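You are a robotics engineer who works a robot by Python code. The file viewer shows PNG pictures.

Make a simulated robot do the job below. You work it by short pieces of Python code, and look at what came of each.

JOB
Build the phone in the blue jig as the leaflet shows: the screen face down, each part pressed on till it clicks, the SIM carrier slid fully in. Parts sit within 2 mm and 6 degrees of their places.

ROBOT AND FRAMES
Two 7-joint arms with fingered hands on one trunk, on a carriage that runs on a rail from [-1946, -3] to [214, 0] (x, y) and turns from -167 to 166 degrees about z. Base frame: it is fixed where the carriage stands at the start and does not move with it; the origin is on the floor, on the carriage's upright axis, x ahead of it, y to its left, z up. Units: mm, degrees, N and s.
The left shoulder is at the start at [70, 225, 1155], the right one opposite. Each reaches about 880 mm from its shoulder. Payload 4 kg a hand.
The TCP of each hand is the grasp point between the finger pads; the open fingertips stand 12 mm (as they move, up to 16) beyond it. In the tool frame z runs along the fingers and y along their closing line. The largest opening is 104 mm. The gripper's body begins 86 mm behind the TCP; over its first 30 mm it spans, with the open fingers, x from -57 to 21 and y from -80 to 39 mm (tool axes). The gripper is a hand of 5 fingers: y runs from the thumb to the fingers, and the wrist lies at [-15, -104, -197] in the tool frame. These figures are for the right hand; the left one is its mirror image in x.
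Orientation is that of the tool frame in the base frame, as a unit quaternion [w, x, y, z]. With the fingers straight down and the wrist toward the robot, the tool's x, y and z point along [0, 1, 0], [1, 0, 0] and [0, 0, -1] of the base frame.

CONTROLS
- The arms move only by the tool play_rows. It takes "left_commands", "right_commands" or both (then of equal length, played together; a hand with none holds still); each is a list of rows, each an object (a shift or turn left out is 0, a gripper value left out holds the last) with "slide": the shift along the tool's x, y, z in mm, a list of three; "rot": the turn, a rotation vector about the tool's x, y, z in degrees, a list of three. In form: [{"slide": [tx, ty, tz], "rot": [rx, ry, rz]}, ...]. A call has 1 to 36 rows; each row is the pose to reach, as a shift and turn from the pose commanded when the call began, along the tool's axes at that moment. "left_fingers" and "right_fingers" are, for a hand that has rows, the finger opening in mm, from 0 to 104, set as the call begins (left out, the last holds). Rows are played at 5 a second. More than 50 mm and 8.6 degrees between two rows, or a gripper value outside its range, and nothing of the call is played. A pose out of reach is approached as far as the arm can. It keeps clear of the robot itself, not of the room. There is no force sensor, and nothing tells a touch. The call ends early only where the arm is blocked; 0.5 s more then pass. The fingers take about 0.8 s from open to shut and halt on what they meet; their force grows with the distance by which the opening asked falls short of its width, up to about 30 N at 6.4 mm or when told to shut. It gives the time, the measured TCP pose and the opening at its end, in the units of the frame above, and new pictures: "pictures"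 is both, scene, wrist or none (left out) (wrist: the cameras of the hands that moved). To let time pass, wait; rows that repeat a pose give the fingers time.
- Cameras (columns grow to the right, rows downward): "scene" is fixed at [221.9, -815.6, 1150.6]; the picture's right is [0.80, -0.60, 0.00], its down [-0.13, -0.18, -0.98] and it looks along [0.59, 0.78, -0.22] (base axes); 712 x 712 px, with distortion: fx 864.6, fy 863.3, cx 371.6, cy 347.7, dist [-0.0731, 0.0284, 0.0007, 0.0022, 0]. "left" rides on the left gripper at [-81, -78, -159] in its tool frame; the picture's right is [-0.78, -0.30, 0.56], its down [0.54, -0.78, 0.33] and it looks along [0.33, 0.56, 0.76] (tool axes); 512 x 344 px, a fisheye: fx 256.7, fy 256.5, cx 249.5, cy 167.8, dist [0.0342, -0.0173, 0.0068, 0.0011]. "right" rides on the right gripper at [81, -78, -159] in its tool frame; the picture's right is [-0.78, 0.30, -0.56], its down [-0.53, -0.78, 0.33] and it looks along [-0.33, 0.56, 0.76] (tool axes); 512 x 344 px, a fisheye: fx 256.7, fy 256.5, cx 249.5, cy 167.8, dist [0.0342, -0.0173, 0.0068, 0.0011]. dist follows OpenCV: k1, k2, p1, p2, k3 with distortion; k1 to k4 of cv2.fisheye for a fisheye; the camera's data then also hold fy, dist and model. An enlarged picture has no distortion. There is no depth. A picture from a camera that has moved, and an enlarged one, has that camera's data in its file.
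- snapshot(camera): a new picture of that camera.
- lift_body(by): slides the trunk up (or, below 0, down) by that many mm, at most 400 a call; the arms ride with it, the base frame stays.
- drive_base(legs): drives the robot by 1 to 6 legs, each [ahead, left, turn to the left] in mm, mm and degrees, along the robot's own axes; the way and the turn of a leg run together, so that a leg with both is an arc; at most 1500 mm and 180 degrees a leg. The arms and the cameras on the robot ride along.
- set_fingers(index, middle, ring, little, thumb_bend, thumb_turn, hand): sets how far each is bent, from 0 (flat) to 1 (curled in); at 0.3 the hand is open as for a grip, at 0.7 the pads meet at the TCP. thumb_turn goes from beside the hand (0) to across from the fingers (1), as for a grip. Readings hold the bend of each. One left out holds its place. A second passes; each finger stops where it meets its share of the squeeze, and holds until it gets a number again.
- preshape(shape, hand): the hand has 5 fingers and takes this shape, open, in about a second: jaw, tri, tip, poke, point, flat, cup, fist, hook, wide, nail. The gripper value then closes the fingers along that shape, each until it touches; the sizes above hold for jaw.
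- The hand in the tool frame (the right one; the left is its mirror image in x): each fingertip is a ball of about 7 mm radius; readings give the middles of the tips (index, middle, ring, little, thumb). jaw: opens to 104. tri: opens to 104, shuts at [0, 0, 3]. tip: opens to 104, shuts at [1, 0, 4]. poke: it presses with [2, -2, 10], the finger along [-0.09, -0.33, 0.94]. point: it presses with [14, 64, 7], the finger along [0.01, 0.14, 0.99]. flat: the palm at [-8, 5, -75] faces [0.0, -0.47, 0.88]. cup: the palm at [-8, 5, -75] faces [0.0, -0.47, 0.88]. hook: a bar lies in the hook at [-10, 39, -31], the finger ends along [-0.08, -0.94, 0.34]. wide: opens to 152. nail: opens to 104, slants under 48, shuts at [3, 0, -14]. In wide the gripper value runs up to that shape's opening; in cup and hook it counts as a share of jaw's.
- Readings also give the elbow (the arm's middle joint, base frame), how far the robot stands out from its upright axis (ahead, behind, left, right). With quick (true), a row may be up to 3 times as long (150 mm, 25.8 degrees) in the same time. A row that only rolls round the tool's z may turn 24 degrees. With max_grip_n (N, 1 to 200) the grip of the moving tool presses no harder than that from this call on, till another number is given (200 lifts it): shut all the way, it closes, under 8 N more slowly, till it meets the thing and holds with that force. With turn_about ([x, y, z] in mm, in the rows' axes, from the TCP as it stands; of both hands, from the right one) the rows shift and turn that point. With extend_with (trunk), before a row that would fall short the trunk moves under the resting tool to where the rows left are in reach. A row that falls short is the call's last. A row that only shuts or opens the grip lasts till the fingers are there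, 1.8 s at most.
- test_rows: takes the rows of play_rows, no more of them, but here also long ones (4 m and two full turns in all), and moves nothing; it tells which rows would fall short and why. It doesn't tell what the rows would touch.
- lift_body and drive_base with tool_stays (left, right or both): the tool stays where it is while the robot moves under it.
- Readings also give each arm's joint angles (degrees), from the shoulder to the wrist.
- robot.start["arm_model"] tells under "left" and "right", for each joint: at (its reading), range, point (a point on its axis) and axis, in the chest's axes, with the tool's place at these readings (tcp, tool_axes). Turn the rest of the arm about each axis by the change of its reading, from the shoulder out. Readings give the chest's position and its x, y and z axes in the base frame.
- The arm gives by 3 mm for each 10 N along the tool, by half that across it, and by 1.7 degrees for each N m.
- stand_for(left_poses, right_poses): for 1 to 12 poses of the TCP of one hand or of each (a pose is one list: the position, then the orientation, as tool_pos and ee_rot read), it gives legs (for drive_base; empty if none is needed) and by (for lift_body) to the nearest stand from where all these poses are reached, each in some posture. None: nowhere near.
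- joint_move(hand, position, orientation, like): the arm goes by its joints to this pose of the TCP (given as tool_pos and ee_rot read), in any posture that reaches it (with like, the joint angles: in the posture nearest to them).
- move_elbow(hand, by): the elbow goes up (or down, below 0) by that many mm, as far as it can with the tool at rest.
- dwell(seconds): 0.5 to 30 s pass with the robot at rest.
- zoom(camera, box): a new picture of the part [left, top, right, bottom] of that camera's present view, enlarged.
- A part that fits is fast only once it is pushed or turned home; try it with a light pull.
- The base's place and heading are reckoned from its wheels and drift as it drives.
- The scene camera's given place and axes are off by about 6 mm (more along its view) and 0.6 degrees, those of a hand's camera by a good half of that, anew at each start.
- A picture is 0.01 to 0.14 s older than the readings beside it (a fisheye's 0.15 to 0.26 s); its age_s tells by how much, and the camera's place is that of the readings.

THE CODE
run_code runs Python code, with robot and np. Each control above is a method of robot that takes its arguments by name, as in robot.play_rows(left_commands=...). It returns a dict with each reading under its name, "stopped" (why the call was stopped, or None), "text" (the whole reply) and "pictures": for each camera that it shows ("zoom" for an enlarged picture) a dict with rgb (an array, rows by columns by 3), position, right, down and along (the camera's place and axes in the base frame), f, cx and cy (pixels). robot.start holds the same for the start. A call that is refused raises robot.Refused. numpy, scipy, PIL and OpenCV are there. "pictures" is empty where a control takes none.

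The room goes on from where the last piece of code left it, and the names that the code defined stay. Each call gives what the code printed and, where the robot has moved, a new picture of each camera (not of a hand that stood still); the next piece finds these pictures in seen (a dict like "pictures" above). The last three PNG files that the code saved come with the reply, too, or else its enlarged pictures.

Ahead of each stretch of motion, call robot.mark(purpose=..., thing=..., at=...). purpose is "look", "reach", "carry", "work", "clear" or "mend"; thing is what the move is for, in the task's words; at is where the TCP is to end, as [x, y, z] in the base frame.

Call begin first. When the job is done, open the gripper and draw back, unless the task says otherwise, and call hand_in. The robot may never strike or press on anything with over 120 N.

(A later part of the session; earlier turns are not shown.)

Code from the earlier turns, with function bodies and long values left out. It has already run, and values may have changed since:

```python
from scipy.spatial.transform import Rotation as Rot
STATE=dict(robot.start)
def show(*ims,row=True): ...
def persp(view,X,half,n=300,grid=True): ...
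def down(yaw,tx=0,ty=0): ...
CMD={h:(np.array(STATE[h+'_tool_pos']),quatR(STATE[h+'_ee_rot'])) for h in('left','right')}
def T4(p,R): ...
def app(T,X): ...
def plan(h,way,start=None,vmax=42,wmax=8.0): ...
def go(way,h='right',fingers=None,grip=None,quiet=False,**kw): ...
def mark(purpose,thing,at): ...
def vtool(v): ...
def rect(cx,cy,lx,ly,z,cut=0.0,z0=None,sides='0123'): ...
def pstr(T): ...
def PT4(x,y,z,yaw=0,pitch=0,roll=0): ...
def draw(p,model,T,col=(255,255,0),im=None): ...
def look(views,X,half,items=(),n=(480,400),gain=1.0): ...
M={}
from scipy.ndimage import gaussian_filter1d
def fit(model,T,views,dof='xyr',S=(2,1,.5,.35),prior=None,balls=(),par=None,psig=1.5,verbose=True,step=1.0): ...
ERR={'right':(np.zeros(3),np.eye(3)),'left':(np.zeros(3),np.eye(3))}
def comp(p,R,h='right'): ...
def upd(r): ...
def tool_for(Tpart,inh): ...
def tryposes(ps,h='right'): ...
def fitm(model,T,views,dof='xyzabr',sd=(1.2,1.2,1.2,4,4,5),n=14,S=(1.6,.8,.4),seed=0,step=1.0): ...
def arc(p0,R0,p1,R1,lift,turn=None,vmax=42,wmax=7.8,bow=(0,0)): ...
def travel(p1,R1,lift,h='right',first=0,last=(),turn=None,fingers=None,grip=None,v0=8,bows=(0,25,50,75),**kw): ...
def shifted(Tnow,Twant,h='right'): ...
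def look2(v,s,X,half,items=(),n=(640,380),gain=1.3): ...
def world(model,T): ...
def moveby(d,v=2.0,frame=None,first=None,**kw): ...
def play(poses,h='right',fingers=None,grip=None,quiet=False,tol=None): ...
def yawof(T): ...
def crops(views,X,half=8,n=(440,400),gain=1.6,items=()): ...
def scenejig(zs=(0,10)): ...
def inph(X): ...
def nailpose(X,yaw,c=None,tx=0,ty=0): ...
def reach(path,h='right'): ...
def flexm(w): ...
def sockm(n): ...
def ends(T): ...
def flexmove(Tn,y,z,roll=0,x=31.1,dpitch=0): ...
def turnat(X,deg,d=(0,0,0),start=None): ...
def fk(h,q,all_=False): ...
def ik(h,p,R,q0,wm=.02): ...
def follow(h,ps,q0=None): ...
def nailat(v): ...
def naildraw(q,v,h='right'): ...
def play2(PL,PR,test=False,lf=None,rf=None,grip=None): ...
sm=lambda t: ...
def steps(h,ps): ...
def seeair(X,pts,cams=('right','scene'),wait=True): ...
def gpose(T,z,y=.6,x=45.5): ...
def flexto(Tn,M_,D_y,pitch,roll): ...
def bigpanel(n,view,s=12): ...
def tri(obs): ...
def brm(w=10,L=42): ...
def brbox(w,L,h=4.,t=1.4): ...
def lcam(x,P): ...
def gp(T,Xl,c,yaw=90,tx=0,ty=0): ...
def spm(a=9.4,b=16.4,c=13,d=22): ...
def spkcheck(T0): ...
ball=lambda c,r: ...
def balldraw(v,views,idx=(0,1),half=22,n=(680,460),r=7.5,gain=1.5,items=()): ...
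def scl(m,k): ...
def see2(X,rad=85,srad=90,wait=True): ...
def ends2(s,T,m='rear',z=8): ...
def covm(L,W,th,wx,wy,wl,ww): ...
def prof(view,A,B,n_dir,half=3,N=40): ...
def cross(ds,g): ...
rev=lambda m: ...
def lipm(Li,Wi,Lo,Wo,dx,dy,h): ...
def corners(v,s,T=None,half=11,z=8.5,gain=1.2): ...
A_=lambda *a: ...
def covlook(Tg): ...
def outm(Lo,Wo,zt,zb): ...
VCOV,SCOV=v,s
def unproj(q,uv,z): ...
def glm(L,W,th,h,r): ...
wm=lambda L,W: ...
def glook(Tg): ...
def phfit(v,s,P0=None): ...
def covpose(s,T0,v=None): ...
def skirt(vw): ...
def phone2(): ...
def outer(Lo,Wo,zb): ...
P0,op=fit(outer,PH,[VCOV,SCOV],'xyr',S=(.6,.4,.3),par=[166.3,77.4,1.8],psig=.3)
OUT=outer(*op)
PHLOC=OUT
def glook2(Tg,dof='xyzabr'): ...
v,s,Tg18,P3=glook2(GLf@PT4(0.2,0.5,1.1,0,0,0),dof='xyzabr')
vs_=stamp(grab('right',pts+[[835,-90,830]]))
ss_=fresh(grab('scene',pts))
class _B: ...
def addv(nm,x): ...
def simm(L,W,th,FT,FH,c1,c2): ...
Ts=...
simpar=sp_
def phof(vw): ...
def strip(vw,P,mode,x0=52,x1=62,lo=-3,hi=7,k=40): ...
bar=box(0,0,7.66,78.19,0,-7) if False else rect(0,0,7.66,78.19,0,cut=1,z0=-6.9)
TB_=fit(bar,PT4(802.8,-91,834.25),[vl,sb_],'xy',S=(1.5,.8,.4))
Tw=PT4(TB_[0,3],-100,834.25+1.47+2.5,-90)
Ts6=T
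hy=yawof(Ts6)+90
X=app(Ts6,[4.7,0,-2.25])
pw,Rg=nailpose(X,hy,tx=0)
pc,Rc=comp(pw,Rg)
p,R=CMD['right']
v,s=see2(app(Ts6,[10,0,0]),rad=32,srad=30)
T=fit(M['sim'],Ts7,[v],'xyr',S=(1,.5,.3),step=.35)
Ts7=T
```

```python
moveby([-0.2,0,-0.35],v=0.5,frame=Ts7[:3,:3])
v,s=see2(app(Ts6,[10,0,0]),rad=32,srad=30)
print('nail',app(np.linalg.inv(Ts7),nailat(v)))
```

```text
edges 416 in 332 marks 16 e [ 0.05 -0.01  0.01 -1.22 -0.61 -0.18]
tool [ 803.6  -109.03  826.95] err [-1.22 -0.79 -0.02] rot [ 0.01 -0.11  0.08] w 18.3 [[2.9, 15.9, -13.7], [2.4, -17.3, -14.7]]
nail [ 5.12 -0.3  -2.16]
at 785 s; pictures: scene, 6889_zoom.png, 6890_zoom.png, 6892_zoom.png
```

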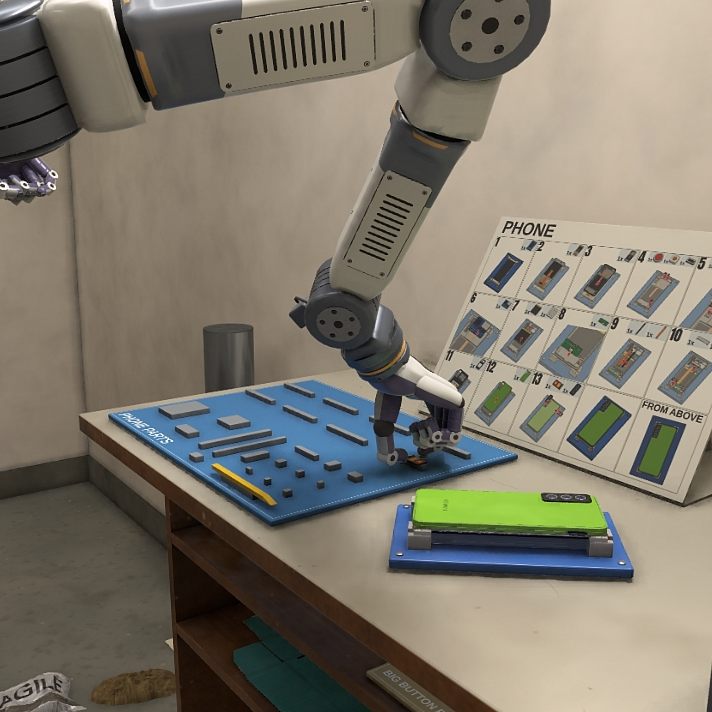

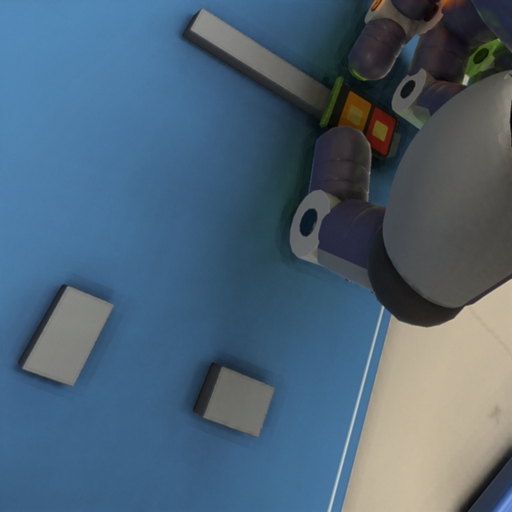

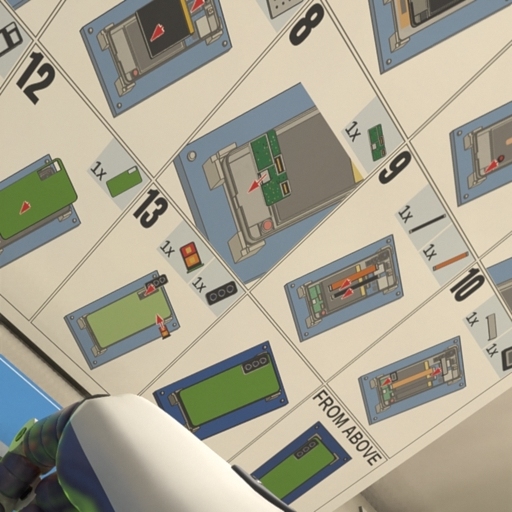

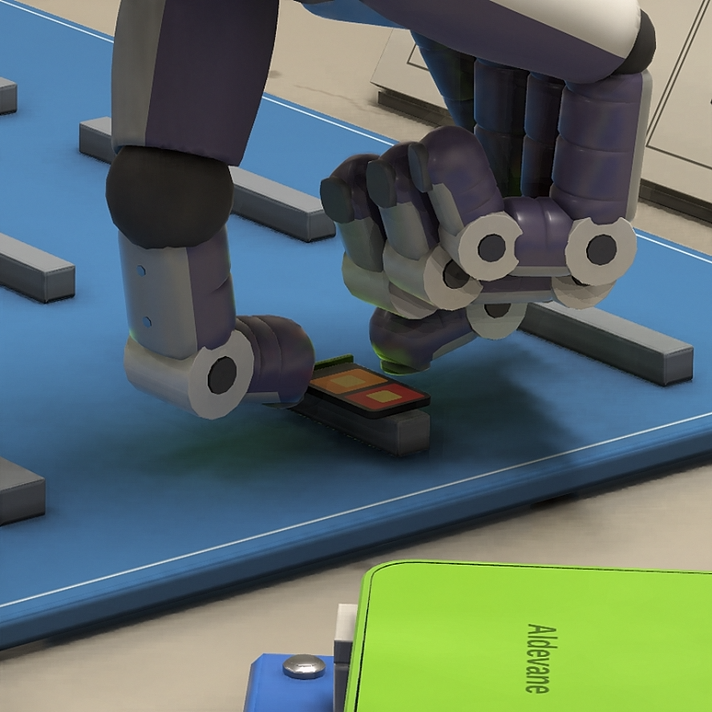

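```python
play([CMD['right']]*2,fingers=0,grip=4.5,quiet=True)
v,s=see2(app(Ts6,[10,0,0]),rad=32,srad=30)
T=fitm(M['sim'],Ts7,[v,s],n=16,sd=(.8,.8,.5,4,2,4),step=.35);Ts8=T
print('nail',app(np.linalg.inv(T),nailat(v)))
look2(v,s,app(T,[8,0,0]),20,[(M['sim'],T)],n=(680,460),gain=1.7)
```

```text
edges 418 in 331 marks 17 e [ 0.06 -0.01  0.01 -0.62 -0.8  -0.12]
tool [ 803.81 -108.87  827.47] err [-1.01 -0.63  0.5 ] rot [ 0.02 -0.12  0.09] w 9.9 [[3.1, 12.1, -13.5], [3.3, -14.3, -14.7]]
scores [186, 186, 186, 186, 186]
fit p [803.40 -100.69 835.96] yaw -90.9 pitch -0.9 roll 0.6 pts [312, 335] in [237, 323] med 0.03 
nail [ 5.36 -0.19 -1.87]
at 787 s; pictures: scene, right, v0474.png
```

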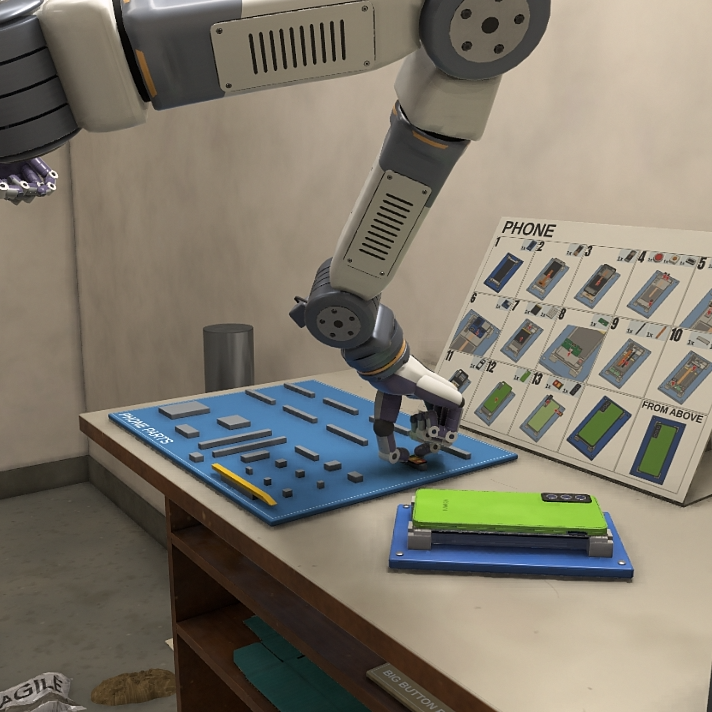

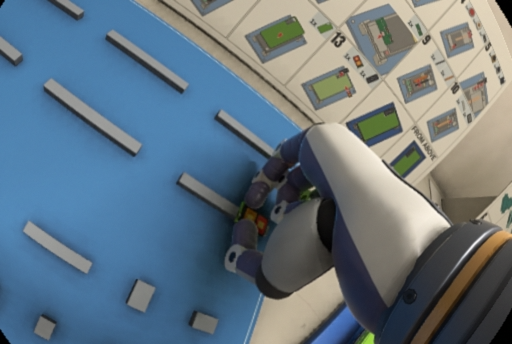

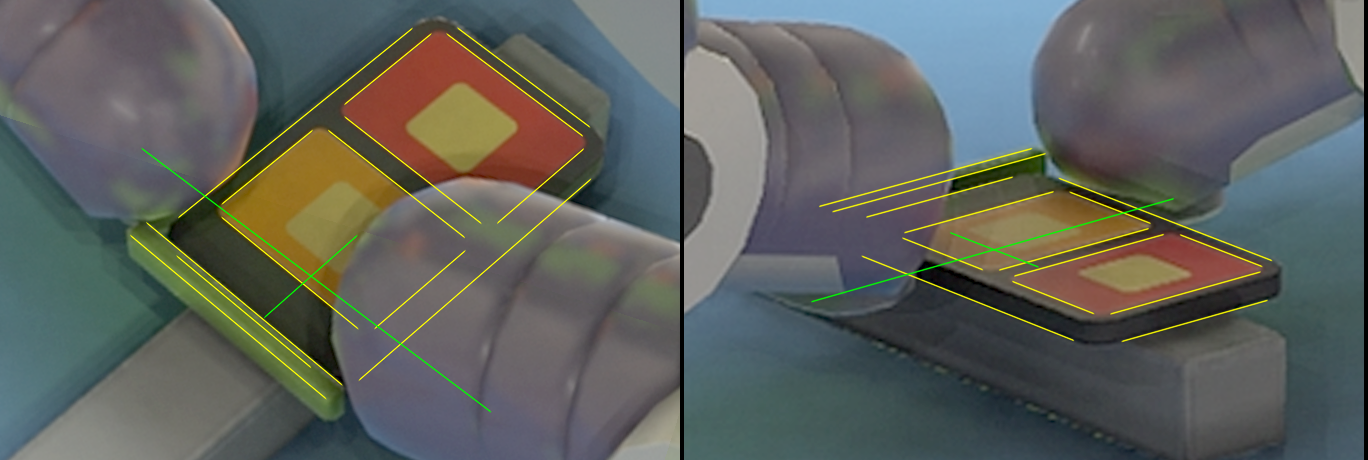

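```python
INH=np.linalg.inv(T4(*vtool(v)))@Ts8
PH=P3;PYAW=yawof(PH);PHM=world(PHLOC,PH);Rp=PH[:3,:3]
Tw=PH@PT4(57.2,-38.7-5-23.9,4.2,90)
ERR['right']=(np.array([-0.4,0.0,-0.5]),np.eye(3))
pt,Rt=comp(*tool_for(Tw,INH))
print(pt,yawof(T4(pt,Rt)),np.degrees(Rot.from_matrix(down(PYAW+180,0,0).T@Rt).as_rotvec()))
p,R=CMD['right']
ps=arc(p+[0,0,16],R,pt+[0,0,18],Rt,876,turn=None,vmax=24,wmax=7)
print([(int(inph(q_)[0]),int(inph(q_)[1]),int(inph(q_)[2]+6.7)) for q_,_ in ps])
full=plan('right',[(p+[0,0,16],R,6)])+ps+plan('right',[(pt,Rt,4.5)],start=ps[-1])
print(len(full),reach(full[:36]) if len(full)<=36 else tryposes(full))
print(follow('right',full))
```

```text
[ 753.72 -387.3   844.35] -130.19796816994395 [ 0.49  0.91 -1.93]
[(-89, 177, 10), (-82, 166, 18), (-75, 154, 22), (-68, 142, 25), (-60, 131, 28), (-53, 119, 29), (-46, 108, 31), (-39, 96, 32), (-32, 85, 33), (-25, 73, 33), (-17, 61, 34), (-10, 50, 34), (-3, 38, 34), (3, 27, 34), (10, 15, 34), (17, 4, 33), (24, -7, 32), (32, -19, 31), (39, -30, 30), (46, -42, 28), (53, -53, 25), (57, -59, 20)]
29 ok
(array([-19.2 ,  90.15, -14.76,  69.48, -51.86,  86.69,  38.3 ]), np.float64(0.09778894922082526), np.float64(5.1589325626951705))
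at 787 s; pictures: scene
```

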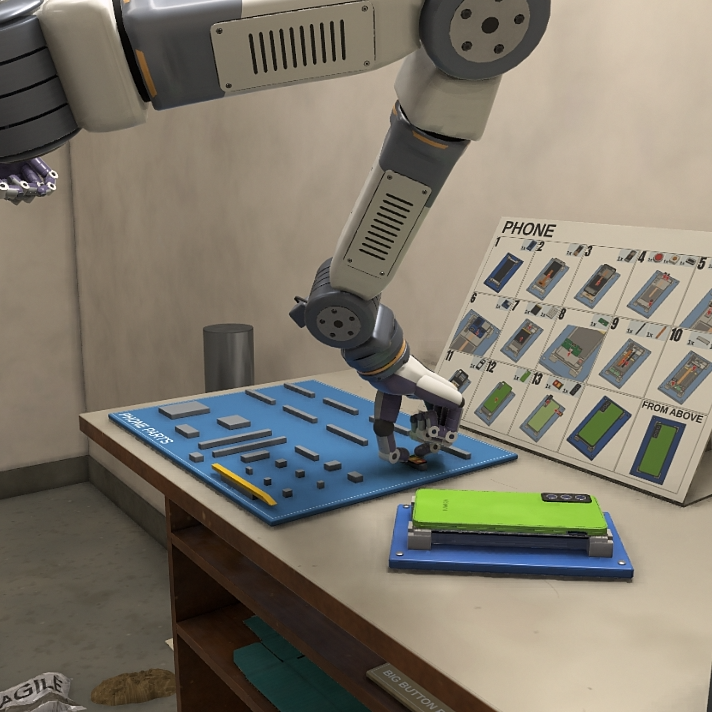

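```python
mark('carry','SIM carrier',pt+Rp@[0,15,-1])
go([(p+[0,0,4],R,2)],quiet=True);print(STATE['right_grip_width'])
if STATE['right_grip_width']>8:
    travel(pt+[0,0,18],Rt,876,first=12,v0=6,last=[(pt+[0,0,5],Rt,5),(pt,Rt,2.5)],vmax=24,wmax=7)
    upd(robot.dwell(seconds=0.5))
    v,s=see2(app(PH,[57,-48,3]),rad=34,srad=34,wait=False)
    T=fitm(M['sim'],T4(*vtool(v))@INH,[v,s],n=16,sd=(.8,.8,.6,3,3,4),step=.35);Ts9=T
    print(pstr(np.linalg.inv(PH)@T),'| in hand',pstr(np.linalg.inv(INH)@np.linalg.inv(T4(*vtool(v)))@T))
    look2(v,s,app(PH,[57,-48,3]),26,[(M['sim'],T),(PHLOC,PH)],n=(680,500),gain=1.5)
```

```text
9.9
t 794.2 right at [ 754.5 -387.3  844.4] err [0.78 0.   0.05] rot err [-0.01  0.05 -0.11] w 9.2 tips [4.2, 11.3, -14.9] [1.7, -13.8, -15.0]
tool [ 754.21 -387.21  843.86] err [ 0.49  0.1  -0.49] rot [-0.03 -0.09 -0.19] w 8.5 [[3.7, 11.0, -13.0], [1.7, -13.8, -15.0]]
scores [147, 146, 143, 132, 112]
fit p [748.63 -393.43 851.92] yaw 44.2 pitch -5.3 roll -6.5 pts [303, 249] in [201, 190] med 0.06 
p [57.39 -67.25 3.65] yaw 86.3 pitch -5.3 roll -6.5 | in hand p [-0.24 0.25 -0.36] yaw -3.5 pitch -5.2 roll -6.5
at 795 s; pictures: scene, right, v0475.png
```

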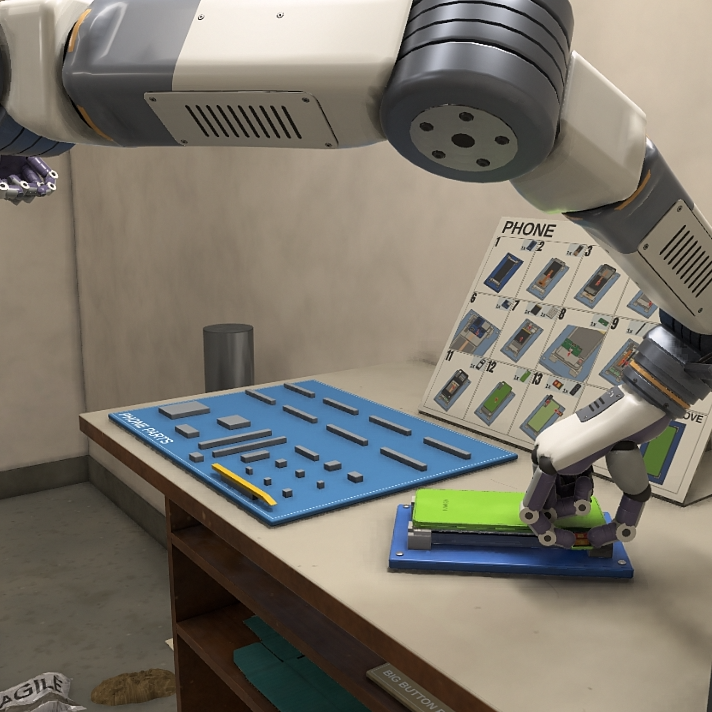

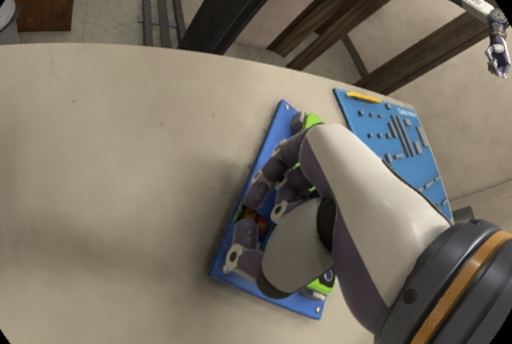

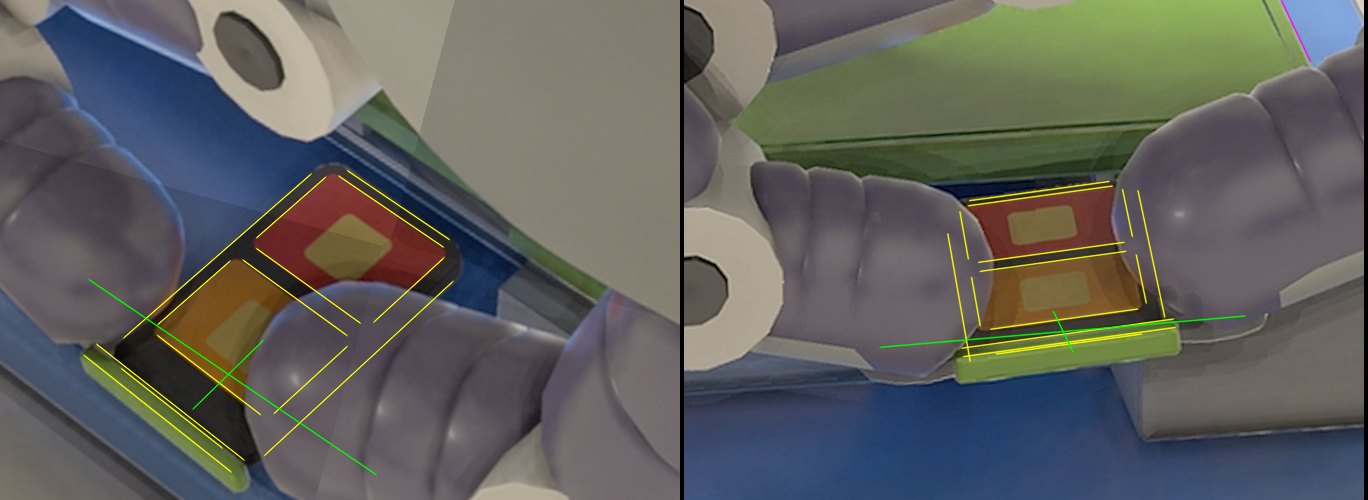

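```python
Q=crops([s],app(Ts9,[4,0,-.5]),half=15,n=(1300,520),gain=1.8)
vw,sw=phone2()
P4=fit(OUT,PH,[sw],'xyr',S=(.9,.6,.4,.3));print('scene only',pstr(np.linalg.inv(PH)@P4))
P5=fit(OUT,PH,[vw,sw],'xyr',S=(.9,.6,.4,.3));print('both',pstr(np.linalg.inv(PH)@P5))
print(len(v['obs']),list(v['obs']))
look([vw],app(PH,[10,-30,3]),110,[(OUT,P5)],n=(1100,800),gain=1.4)
look([sw],app(PH,[0,-30,3]),100,[(OUT,P5)],n=(1300,520),gain=1.4)
```

```text
fit p [750.06 -306.19 848.27] yaw -42.2 pitch 0.0 roll 0.0 pts [249] in [170] med 0.03 
scene only p [-0.07 -1.59 0.00] yaw -0.1 pitch 0.0 roll 0.0
fit p [750.06 -306.19 848.27] yaw -42.2 pitch 0.0 roll 0.0 pts [2, 249] in [2, 171] med 0.03 
both p [-0.07 -1.59 0.00] yaw -0.1 pitch 0.0 roll 0.0
13 ['a1', 'a2', 'a3', 'b1', 'b2', 'b3', 'c2', 'c1', 'd1', 'e1', 'nr', 'txt3', 's2']
at 795 s; pictures: v0476.png, v0477.png, v0478.png
```

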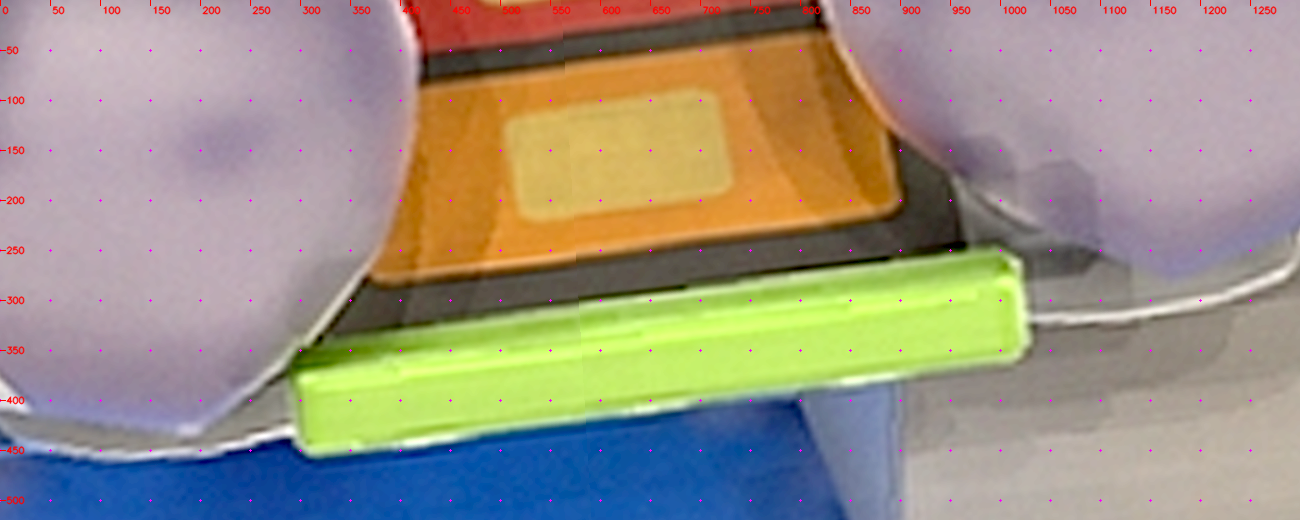

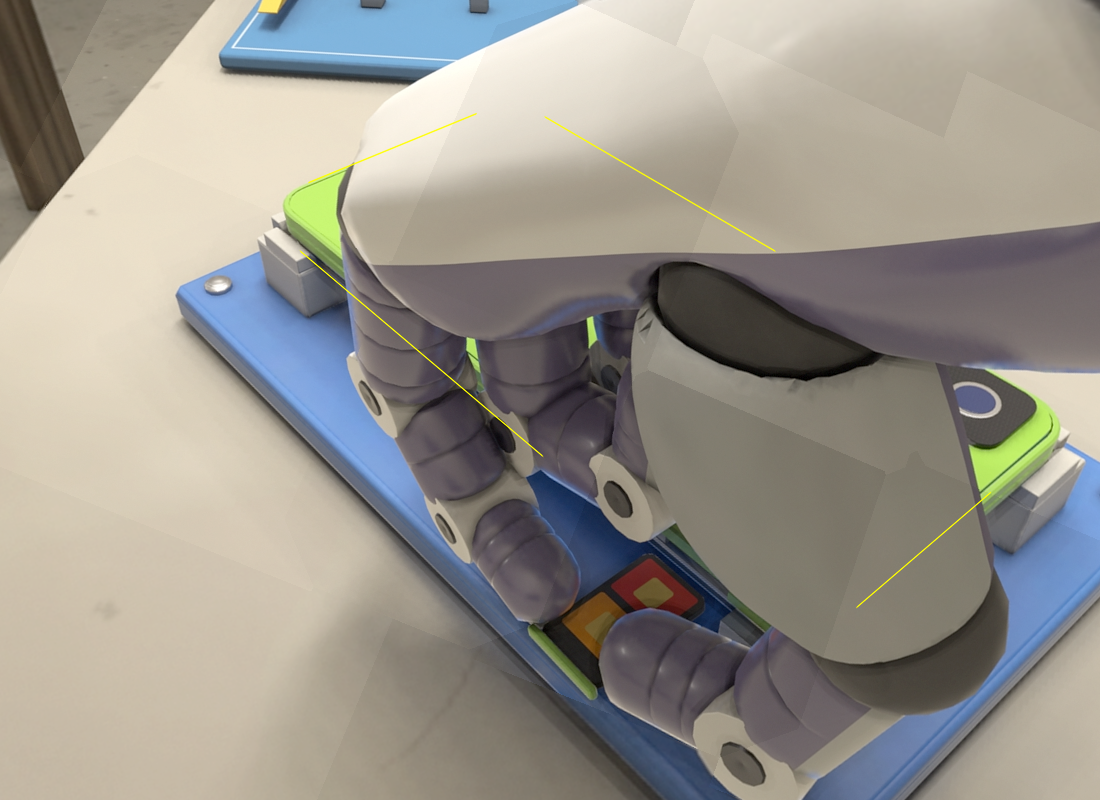

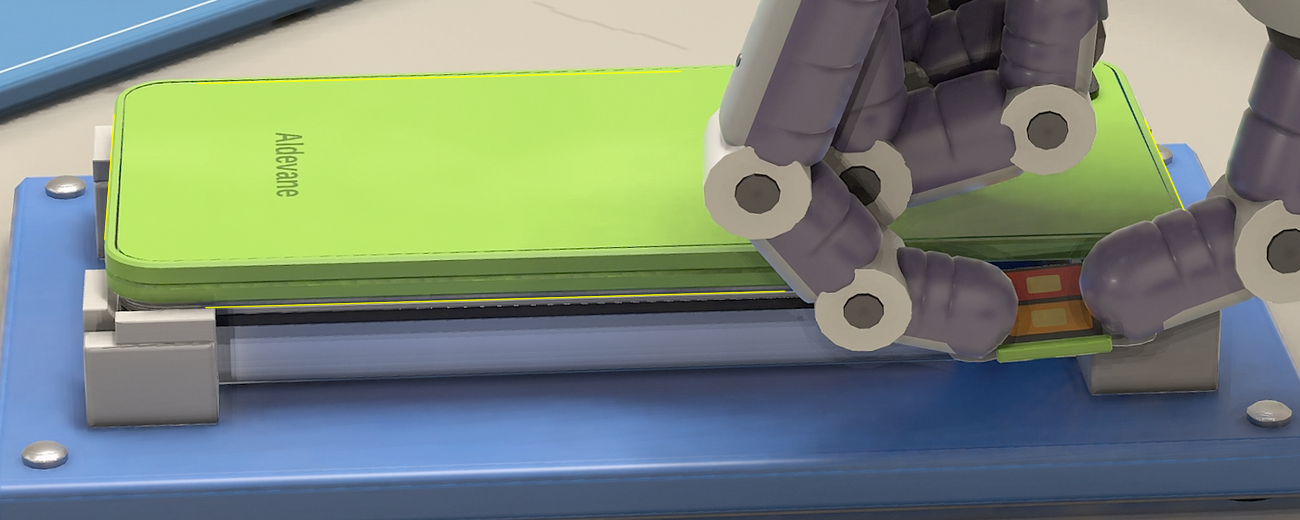

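```python
def pshift(ref,Pr,vw,P,regs):
    out=[]
    for a,b,n in regs:
        d0,I0=prof(ref,app(Pr,a),app(Pr,b),Pr[:3,:3]@n,half=3.2,N=120);d1,I1=prof(vw,app(P,a),app(P,b),P[:3,:3]@n,half=3.2,N=120)
        g=lambda I:np.gradient(gaussian_filter1d(np.sqrt(I+8),1.5,axis=0),axis=0)
        g0,g1=g(I0),g(I1);ks=np.arange(-24,25);c=np.array([(g0[24:-24]*g1[24+k:len(g1)-24+k]).sum() for k in ks]);i=np.clip(c.argmax(),1,47)
        out.append(.05*(ks[i]+(c[i-1]-c[i+1])/(2*(c[i-1]-2*c[i]+c[i+1]))))
    return np.array(out)
REG=[([-68,-38.7,5],[-45,-38.7,5],[0,0,1]),([-20,-38.7,5],[5,-38.7,5],[0,0,1]),([-82.5,-22,8],[-82.5,20,8],[1,0,0]),([82.5,-12,8],[82.5,10,8],[1,0,0])]
def phone3(sw,P):
    for it in range(2):
        d=pshift(SCOV,P0,sw,P,REG);y1,y2=d[0]/.438,d[1]/.438;yw=0*(y2-y1)/49
        dy=(y1+y2)/2;dx=(d[2]+(-82.5+52)/733*dy+d[3]+(82.5+52)/733*dy)/2
        P=P@PT4(dx,dy,0)
    print('phone residuals',d,pstr(np.linalg.inv(PH)@P));return P
Pn=phone3(sw,PH)
print(pshift(SCOV,P0,sw,Pn,[([42,-38.7,7],[62,-38.7,7],[0,0,1])]))
Tw=Pn@PT4(57.15,-38.7-3.0-23.9,3.3,90,-0.5,0)
p3,R3=shifted(Ts9,Tw);print(p3-CMD['right'][0])
```

```text
phone residuals [-0.    0.   -0.05 -0.01] p [-0.06 0.43 0.00] yaw 0.0 pitch 0.0 roll 0.0
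[0.01]
[-0.36  2.19 -0.84]
at 795 s; pictures: none, as the robot has not moved
```

```python
PH=Pn;PYAW=yawof(PH);PHM=world(PHLOC,PH);Rp=PH[:3,:3]
go([(p3,R3,1.0)],wmax=2.2,quiet=True)
def simlook(Tg,n=12,sd=(.6,.6,.5,2.5,2,3)):
    global PH
    v,s=see2(app(PH,[57,-48,3]),rad=34,srad=34)
    sw=scenejig();PH=phone3(sw,PH)
    T=fitm(M['sim'],Tg,[v,s],n=n,sd=sd,step=.35);L=np.linalg.inv(PH)@T
    print(pstr(L),'| nail',app(np.linalg.inv(T),nailat(v)))
    print('tip corners (top)',app(L,[[23.9,7.43,0],[23.9,-7.43,0]]).round(2).tolist(),' want x 49.7/64.6, z 3.2, mouth y -34.5')
    slot=[(A_(49.4,-34.5,1.45),A_(64.85,-34.5,1.45),None),(A_(49.4,-34.5,3.45),A_(64.85,-34.5,3.45),None),(A_(49.4,-36.8,0),A_(49.4,-36.8,4.7),None),(A_(64.85,-34.5,1.45),A_(64.85,-34.5,3.45),None),(A_(47.9,-38.7,4.7),A_(66.3,-38.7,4.7),None)]
    ims=[]
    for w_,half in((v,20),(s,15)):
        q=persp(w_,app(PH,[57,-46,3]),half,(680,520));a=q['rgb'].astype(float);q['rgb']=(255*np.clip(a/np.percentile(a,99.5),0,1)**.62).astype(np.uint8)
        draw(q,M['sim'],T,(255,255,0));draw(q,slot,PH,(0,255,255));ims.append(q['rgb'])
    show(*ims);return v,s,T
v,s,Ts10=simlook(Tw)
```

```text
tool [ 752.9  -385.73  842.85] err [-0.47 -0.61 -0.66] rot [-0.08 -0.29 -0.02] w 8.5 [[3.7, 11.0, -13.0], [1.8, -13.4, -14.7]]
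phone residuals [-0.    0.   -0.02  0.02] p [0.00 0.00 0.00] yaw 0.0 pitch 0.0 roll 0.0
scores [149, 147, 147, 122, 122]
fit p [748.92 -392.74 851.62] yaw 48.5 pitch 0.0 roll -0.5 pts [300, 227] in [216, 195] med 0.04 
p [57.19 -66.98 3.35] yaw 90.6 pitch 0.0 roll -0.5 | nail [ 5.7   0.06 -2.  ]
tip corners (top) [[49.49, -43.16, 3.27], [64.35, -43.0, 3.39]]  want x 49.7/64.6, z 3.2, mouth y -34.5
at 797 s; pictures: scene, right, v0479.png
```

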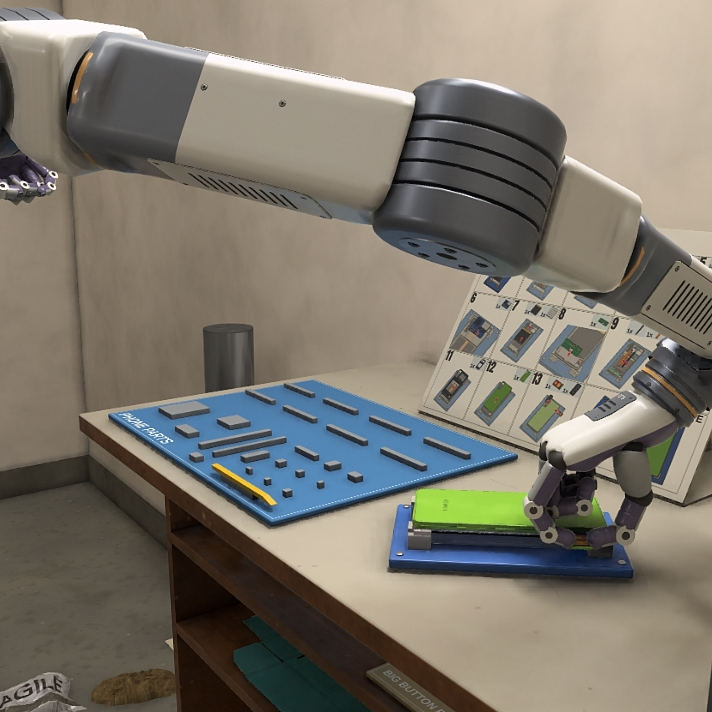

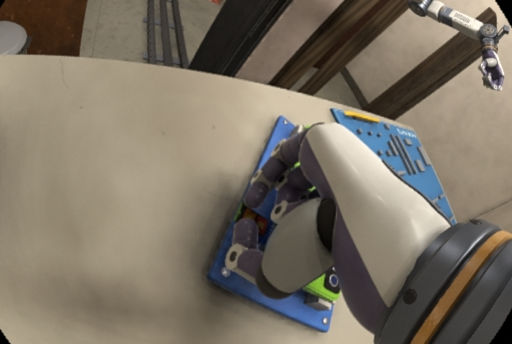

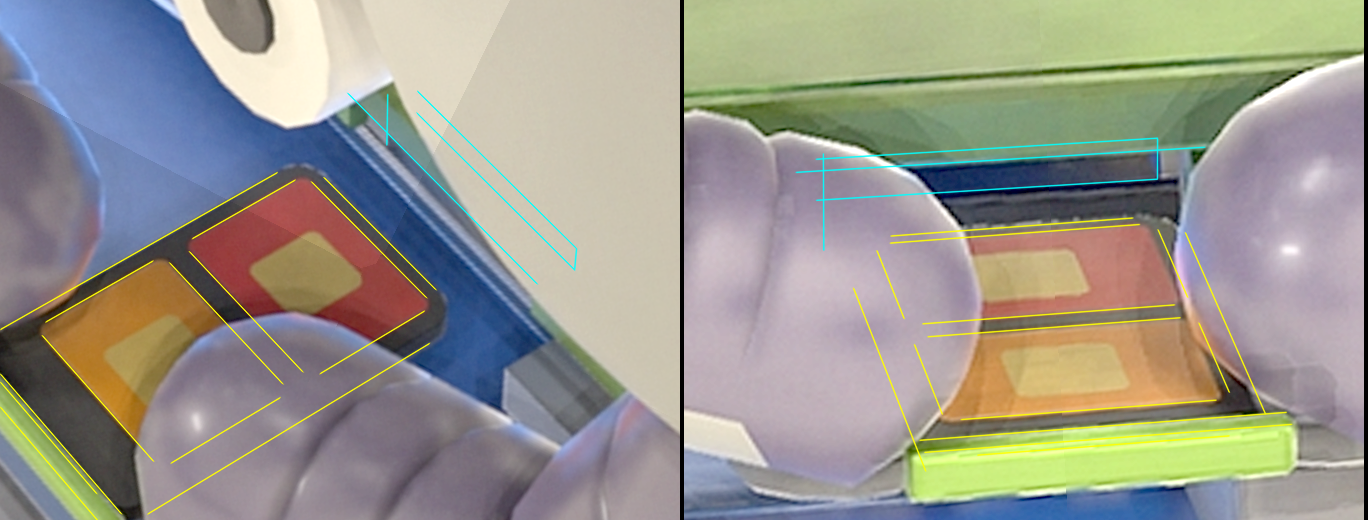

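```python
mark('work','SIM carrier',CMD['right'][0]+Rp@[0,13.5,0])
moveby([0.3,5.6,0.0],v=1.4)
v,s,Ts11=simlook(Ts10@PT4(5.6,-0.3,0))
```

```text
tool [ 757.38 -380.56  843.14] err [ 0.04  0.6  -0.38] rot [-0.1  -0.31 -0.01] w 8.5 [[3.7, 11.0, -13.0], [1.8, -13.4, -14.7]]
phone residuals [-0.    0.   -0.03  0.02] p [-0.01 0.02 0.00] yaw 0.0 pitch 0.0 roll 0.0
scores [130, 130, 129, 127, 125]
fit p [752.70 -388.56 852.30] yaw 48.3 pitch 0.4 roll -0.7 pts [224, 241] in [170, 209] med 0.05 
p [57.21 -61.36 4.03] yaw 90.5 pitch 0.4 roll -0.7 | nail [ 7.    0.42 -2.51]
tip corners (top) [[49.58, -37.52, 3.79], [64.44, -37.4, 3.96]]  want x 49.7/64.6, z 3.2, mouth y -34.5
at 798 s; pictures: scene, right, v0480.png
```

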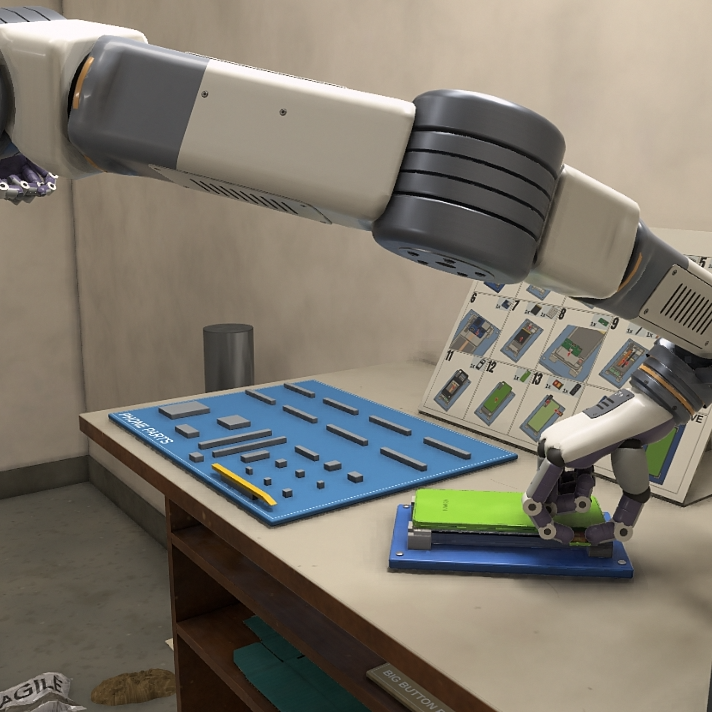

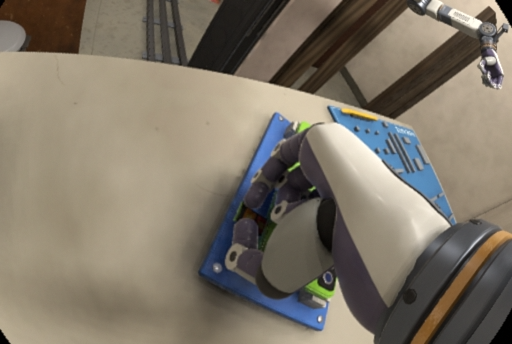

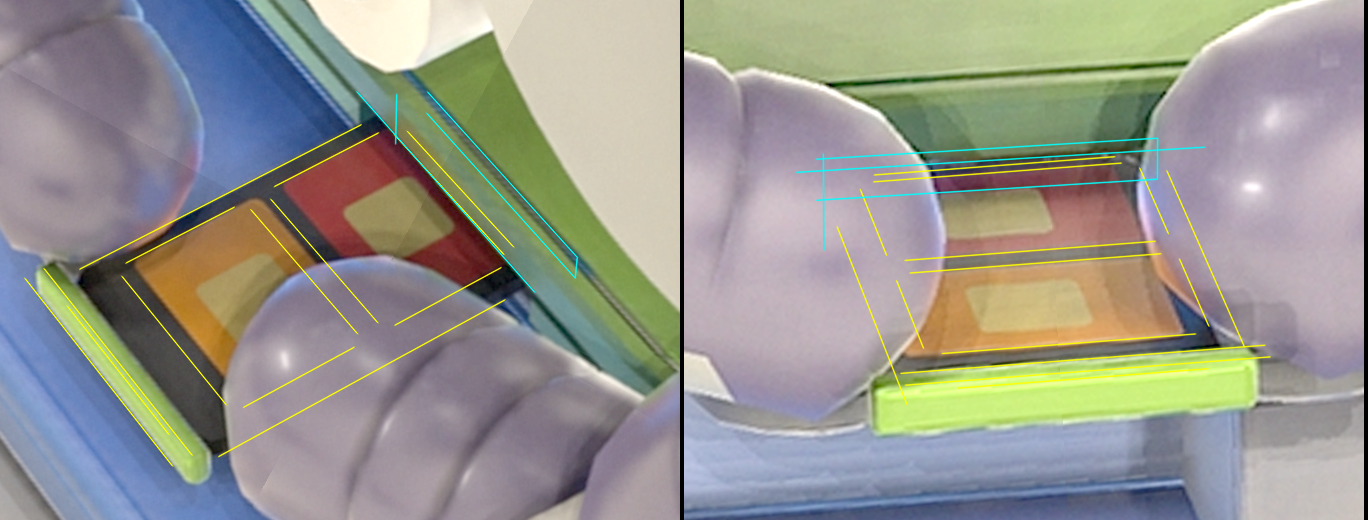

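```python
INH=np.linalg.inv(T4(np.array([752.9,-385.73,842.85]),vtool(v)[1]))@Ts10
def simm2():
    L,W,th,FT,FH,c1,c2=simpar
    m=[(A_(L-2,W/2,0),A_(2,W/2,0),-th),(A_(2,-W/2,0),A_(L-2,-W/2,0),-th),(A_(-FT,8,-th),A_(-FT,-8,-th),None),(A_(0,-7,FH),A_(0,7,FH),None)]
    m+=[(A_(-FT/2,8.4,FH-.3),A_(-FT/2,8.4,-th+.3),None),(A_(-FT/2,-8.4,FH-.3),A_(-FT/2,-8.4,-th+.3),None)]
    return m+rect(c1,0,8.96,12.59,0.02,cut=.7)+rect(c2,0,8.96,12.59,0.02,cut=.7,sides='123')+rect(c1,0,5.1,5.1,0.04,cut=.9)+rect(c2,0,5.1,5.1,0.04,cut=.9)
M['sim2']=simm2()
Tchk=fit(M['sim2'],Ts,[vs_,ss_],'xyzbr',S=(.4,.3),step=.35)
slot=[(A_(49.4,-34.5,1.45),A_(64.85,-34.5,1.45),None),(A_(49.4,-34.5,3.45),A_(64.85,-34.5,3.45),None),(A_(49.4,-36.8,0),A_(49.4,-36.8,4.7),None),(A_(64.85,-34.5,1.45),A_(64.85,-34.5,3.45),None),(A_(47.9,-38.7,4.7),A_(66.3,-38.7,4.7),None)]
def simfit(v,s,Tg,n=14,sd=(.6,.5,.4,2,1.5,2)):
    T=fitm(M['sim2'],Tg,[v,s],n=n,sd=sd,S=(.9,.5,.3),step=.3);L=np.linalg.inv(PH)@T
    print(pstr(L),'| nail',app(np.linalg.inv(T),nailat(v)))
    print('tip corners (top)',app(L,[[23.9,7.43,0],[23.9,-7.43,0]]).round(2).tolist(),' want x 49.7/64.6, z 3.2, mouth y -34.5')
    ims=[]
    for w_,half in((v,18),(s,14)):
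        q=persp(w_,app(PH,[57,max(L[1,3]+11,-48),3]),half,(680,520));a=q['rgb'].astype(float);q['rgb']=(255*np.clip(a/np.percentile(a,99.5),0,1)**.62).astype(np.uint8)
        draw(q,M['sim2'],T,(255,255,0));draw(q,slot,PH,(0,255,255));ims.append(q['rgb'])
    show(*ims);return T
def simlook(Tg=None):
    global PH,INH
    v,s=see2(app(PH,[57,-48,3]),rad=34,srad=34)
    sw=scenejig();PH=phone3(sw,PH)
    T=simfit(v,s,T4(*vtool(v))@INH if Tg is None else Tg);INH=np.linalg.inv(T4(*vtool(v)))@T
    return v,s,T
Ts11=simfit(v,s,T4(*vtool(v))@INH);INH=np.linalg.inv(T4(*vtool(v)))@Ts11
```

```text
fit p [739.59 -103.71 828.74] yaw -75.9 pitch 0.1 roll 0.0 pts [452, 363] in [412, 363] med 0.01 
scores [144, 143, 142, 142, 142]
fit p [753.23 -387.51 851.77] yaw 48.5 pitch 0.4 roll -0.4 pts [305, 246] in [294, 223] med 0.03 
p [56.89 -60.23 3.50] yaw 90.6 pitch 0.4 roll -0.4 | nail [ 5.86  0.09 -2.  ]
tip corners (top) [[49.21, -36.41, 3.3], [64.07, -36.25, 3.41]]  want x 49.7/64.6, z 3.2, mouth y -34.5
at 798 s; pictures: v0481.png
```

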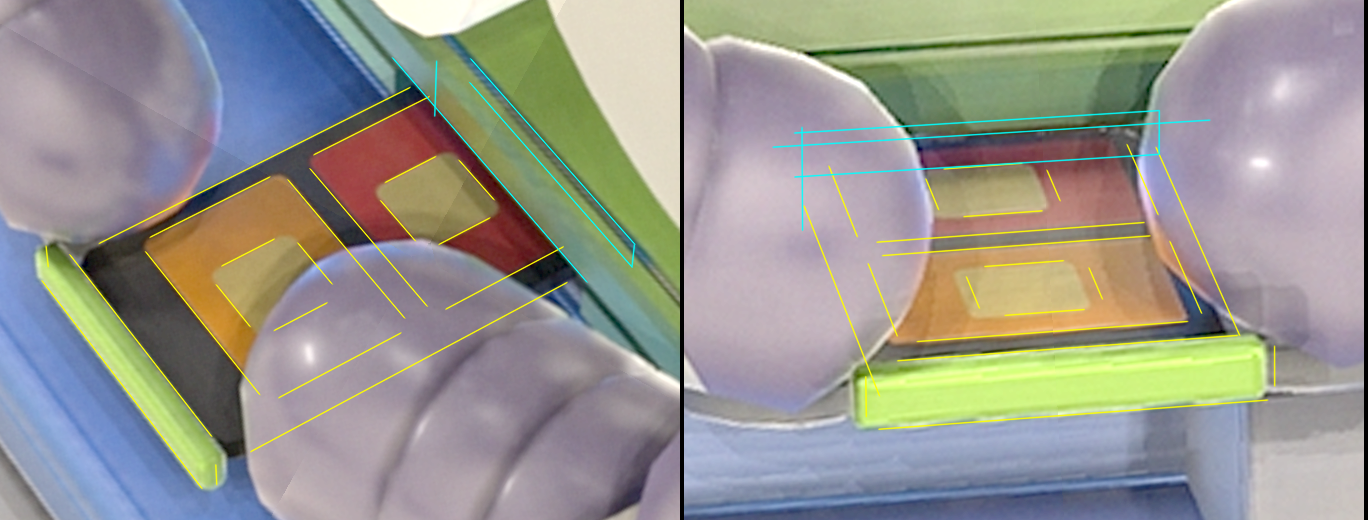

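```python
def simfit(v,s,Tg,n=10,sd=(.6,.5,.4,2,1.5,2)):
    T=fitm(M['sim2'],Tg,[v,s],n=n,sd=sd,S=(.9,.5,.3),step=.3);Tj=T
    Th=fit(M['sim2'],T,[v],'xyr',S=(.5,.3),step=.3,verbose=False)
    T=fitm(M['sim2'],T,[s],dof='yzabr',n=8,sd=(0,.4,.2,1,1,1),S=(.7,.45,.3),step=.25);L=np.linalg.inv(PH)@T
    print('hand',pstr(np.linalg.inv(PH)@Th));print('scene',pstr(L),'| nail',app(np.linalg.inv(Tj),nailat(v)))
    print('tip corners (top)',app(L,[[23.9,7.43,0],[23.9,-7.43,0]]).round(2).tolist(),' want x 49.7/64.6, z 3.2, mouth y -34.5')
    ims=[]
    for w_,half,T_ in((v,18,Th),(s,14,T)):
        q=persp(w_,app(PH,[57,max(L[1,3]+11,-48),3]),half,(680,520));a=q['rgb'].astype(float);q['rgb']=(255*np.clip(a/np.percentile(a,99.5),0,1)**.62).astype(np.uint8)
        draw(q,M['sim2'],T_,(255,255,0));draw(q,slot,PH,(0,255,255));ims.append(q['rgb'])
    show(*ims);return Tj,T
def simlook(Tg=None):
    global PH,INH
    v,s=see2(app(PH,[57,-48,3]),rad=34,srad=34)
    sw=scenejig();PH=phone3(sw,PH)
    Tj,T=simfit(v,s,T4(*vtool(v))@INH if Tg is None else Tg);INH=np.linalg.inv(T4(*vtool(v)))@Tj
    return v,s,T
Tj,Ts11=simfit(v,s,Ts11)
```

```text
scores [143, 142, 142, 142, 142]
fit p [753.16 -387.44 851.76] yaw 48.2 pitch 0.4 roll -0.7 pts [304, 250] in [297, 219] med 0.03 
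scores [72, 72, 72, 72, 72]
fit p [752.88 -387.20 851.77] yaw 48.7 pitch 0.5 roll -0.4 pts [331] in [310] med 0.03 
hand p [56.87 -60.22 3.49] yaw 90.6 pitch 0.4 roll -0.7
scene p [56.42 -60.23 3.50] yaw 90.8 pitch 0.5 roll -0.4 | nail [ 5.86  0.02 -1.99]
tip corners (top) [[48.65, -36.44, 3.26], [63.51, -36.23, 3.35]]  want x 49.7/64.6, z 3.2, mouth y -34.5
at 798 s; pictures: v0482.png
```

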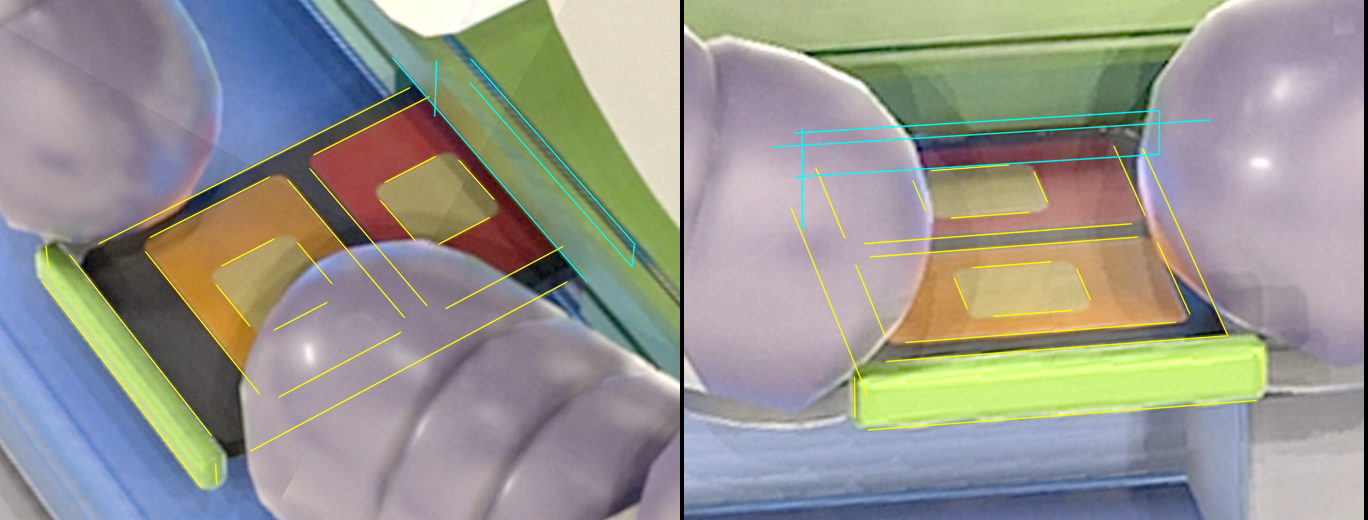

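```python
moveby([0.95,0.0,0.0],v=0.5)
moveby([0,0.7,0],v=0.7)
v,s,Ts12=simlook()
```

```text
tool [ 759.73 -380.62  843.25] err [ 1.21  0.66 -0.26] rot [-0.1  -0.33 -0.  ] w 8.5 [[3.7, 11.0, -13.0], [2.7, -13.8, -14.1]]
phone residuals [-0.02  0.02 -0.01  0.02] p [0.28 -0.04 0.00] yaw 0.0 pitch 0.0 roll 0.0
scores [149, 149, 148, 148, 148]
fit p [755.79 -387.91 851.79] yaw 48.7 pitch 0.7 roll 2.5 pts [313, 258] in [290, 245] med 0.03 
scores [76, 76, 76, 76, 76]
fit p [755.56 -387.71 851.81] yaw 49.2 pitch 0.7 roll 2.7 pts [348] in [328] med 0.03 
hand p [58.85 -58.76 3.52] yaw 91.1 pitch 0.7 roll 2.5
scene p [58.48 -58.77 3.54] yaw 91.3 pitch 0.7 roll 2.7 | nail [ 5.9   0.12 -1.63]
tip corners (top) [[50.51, -35.04, 3.6], [65.35, -34.71, 2.9]]  want x 49.7/64.6, z 3.2, mouth y -34.5
at 800 s; pictures: scene, v0483.png
```

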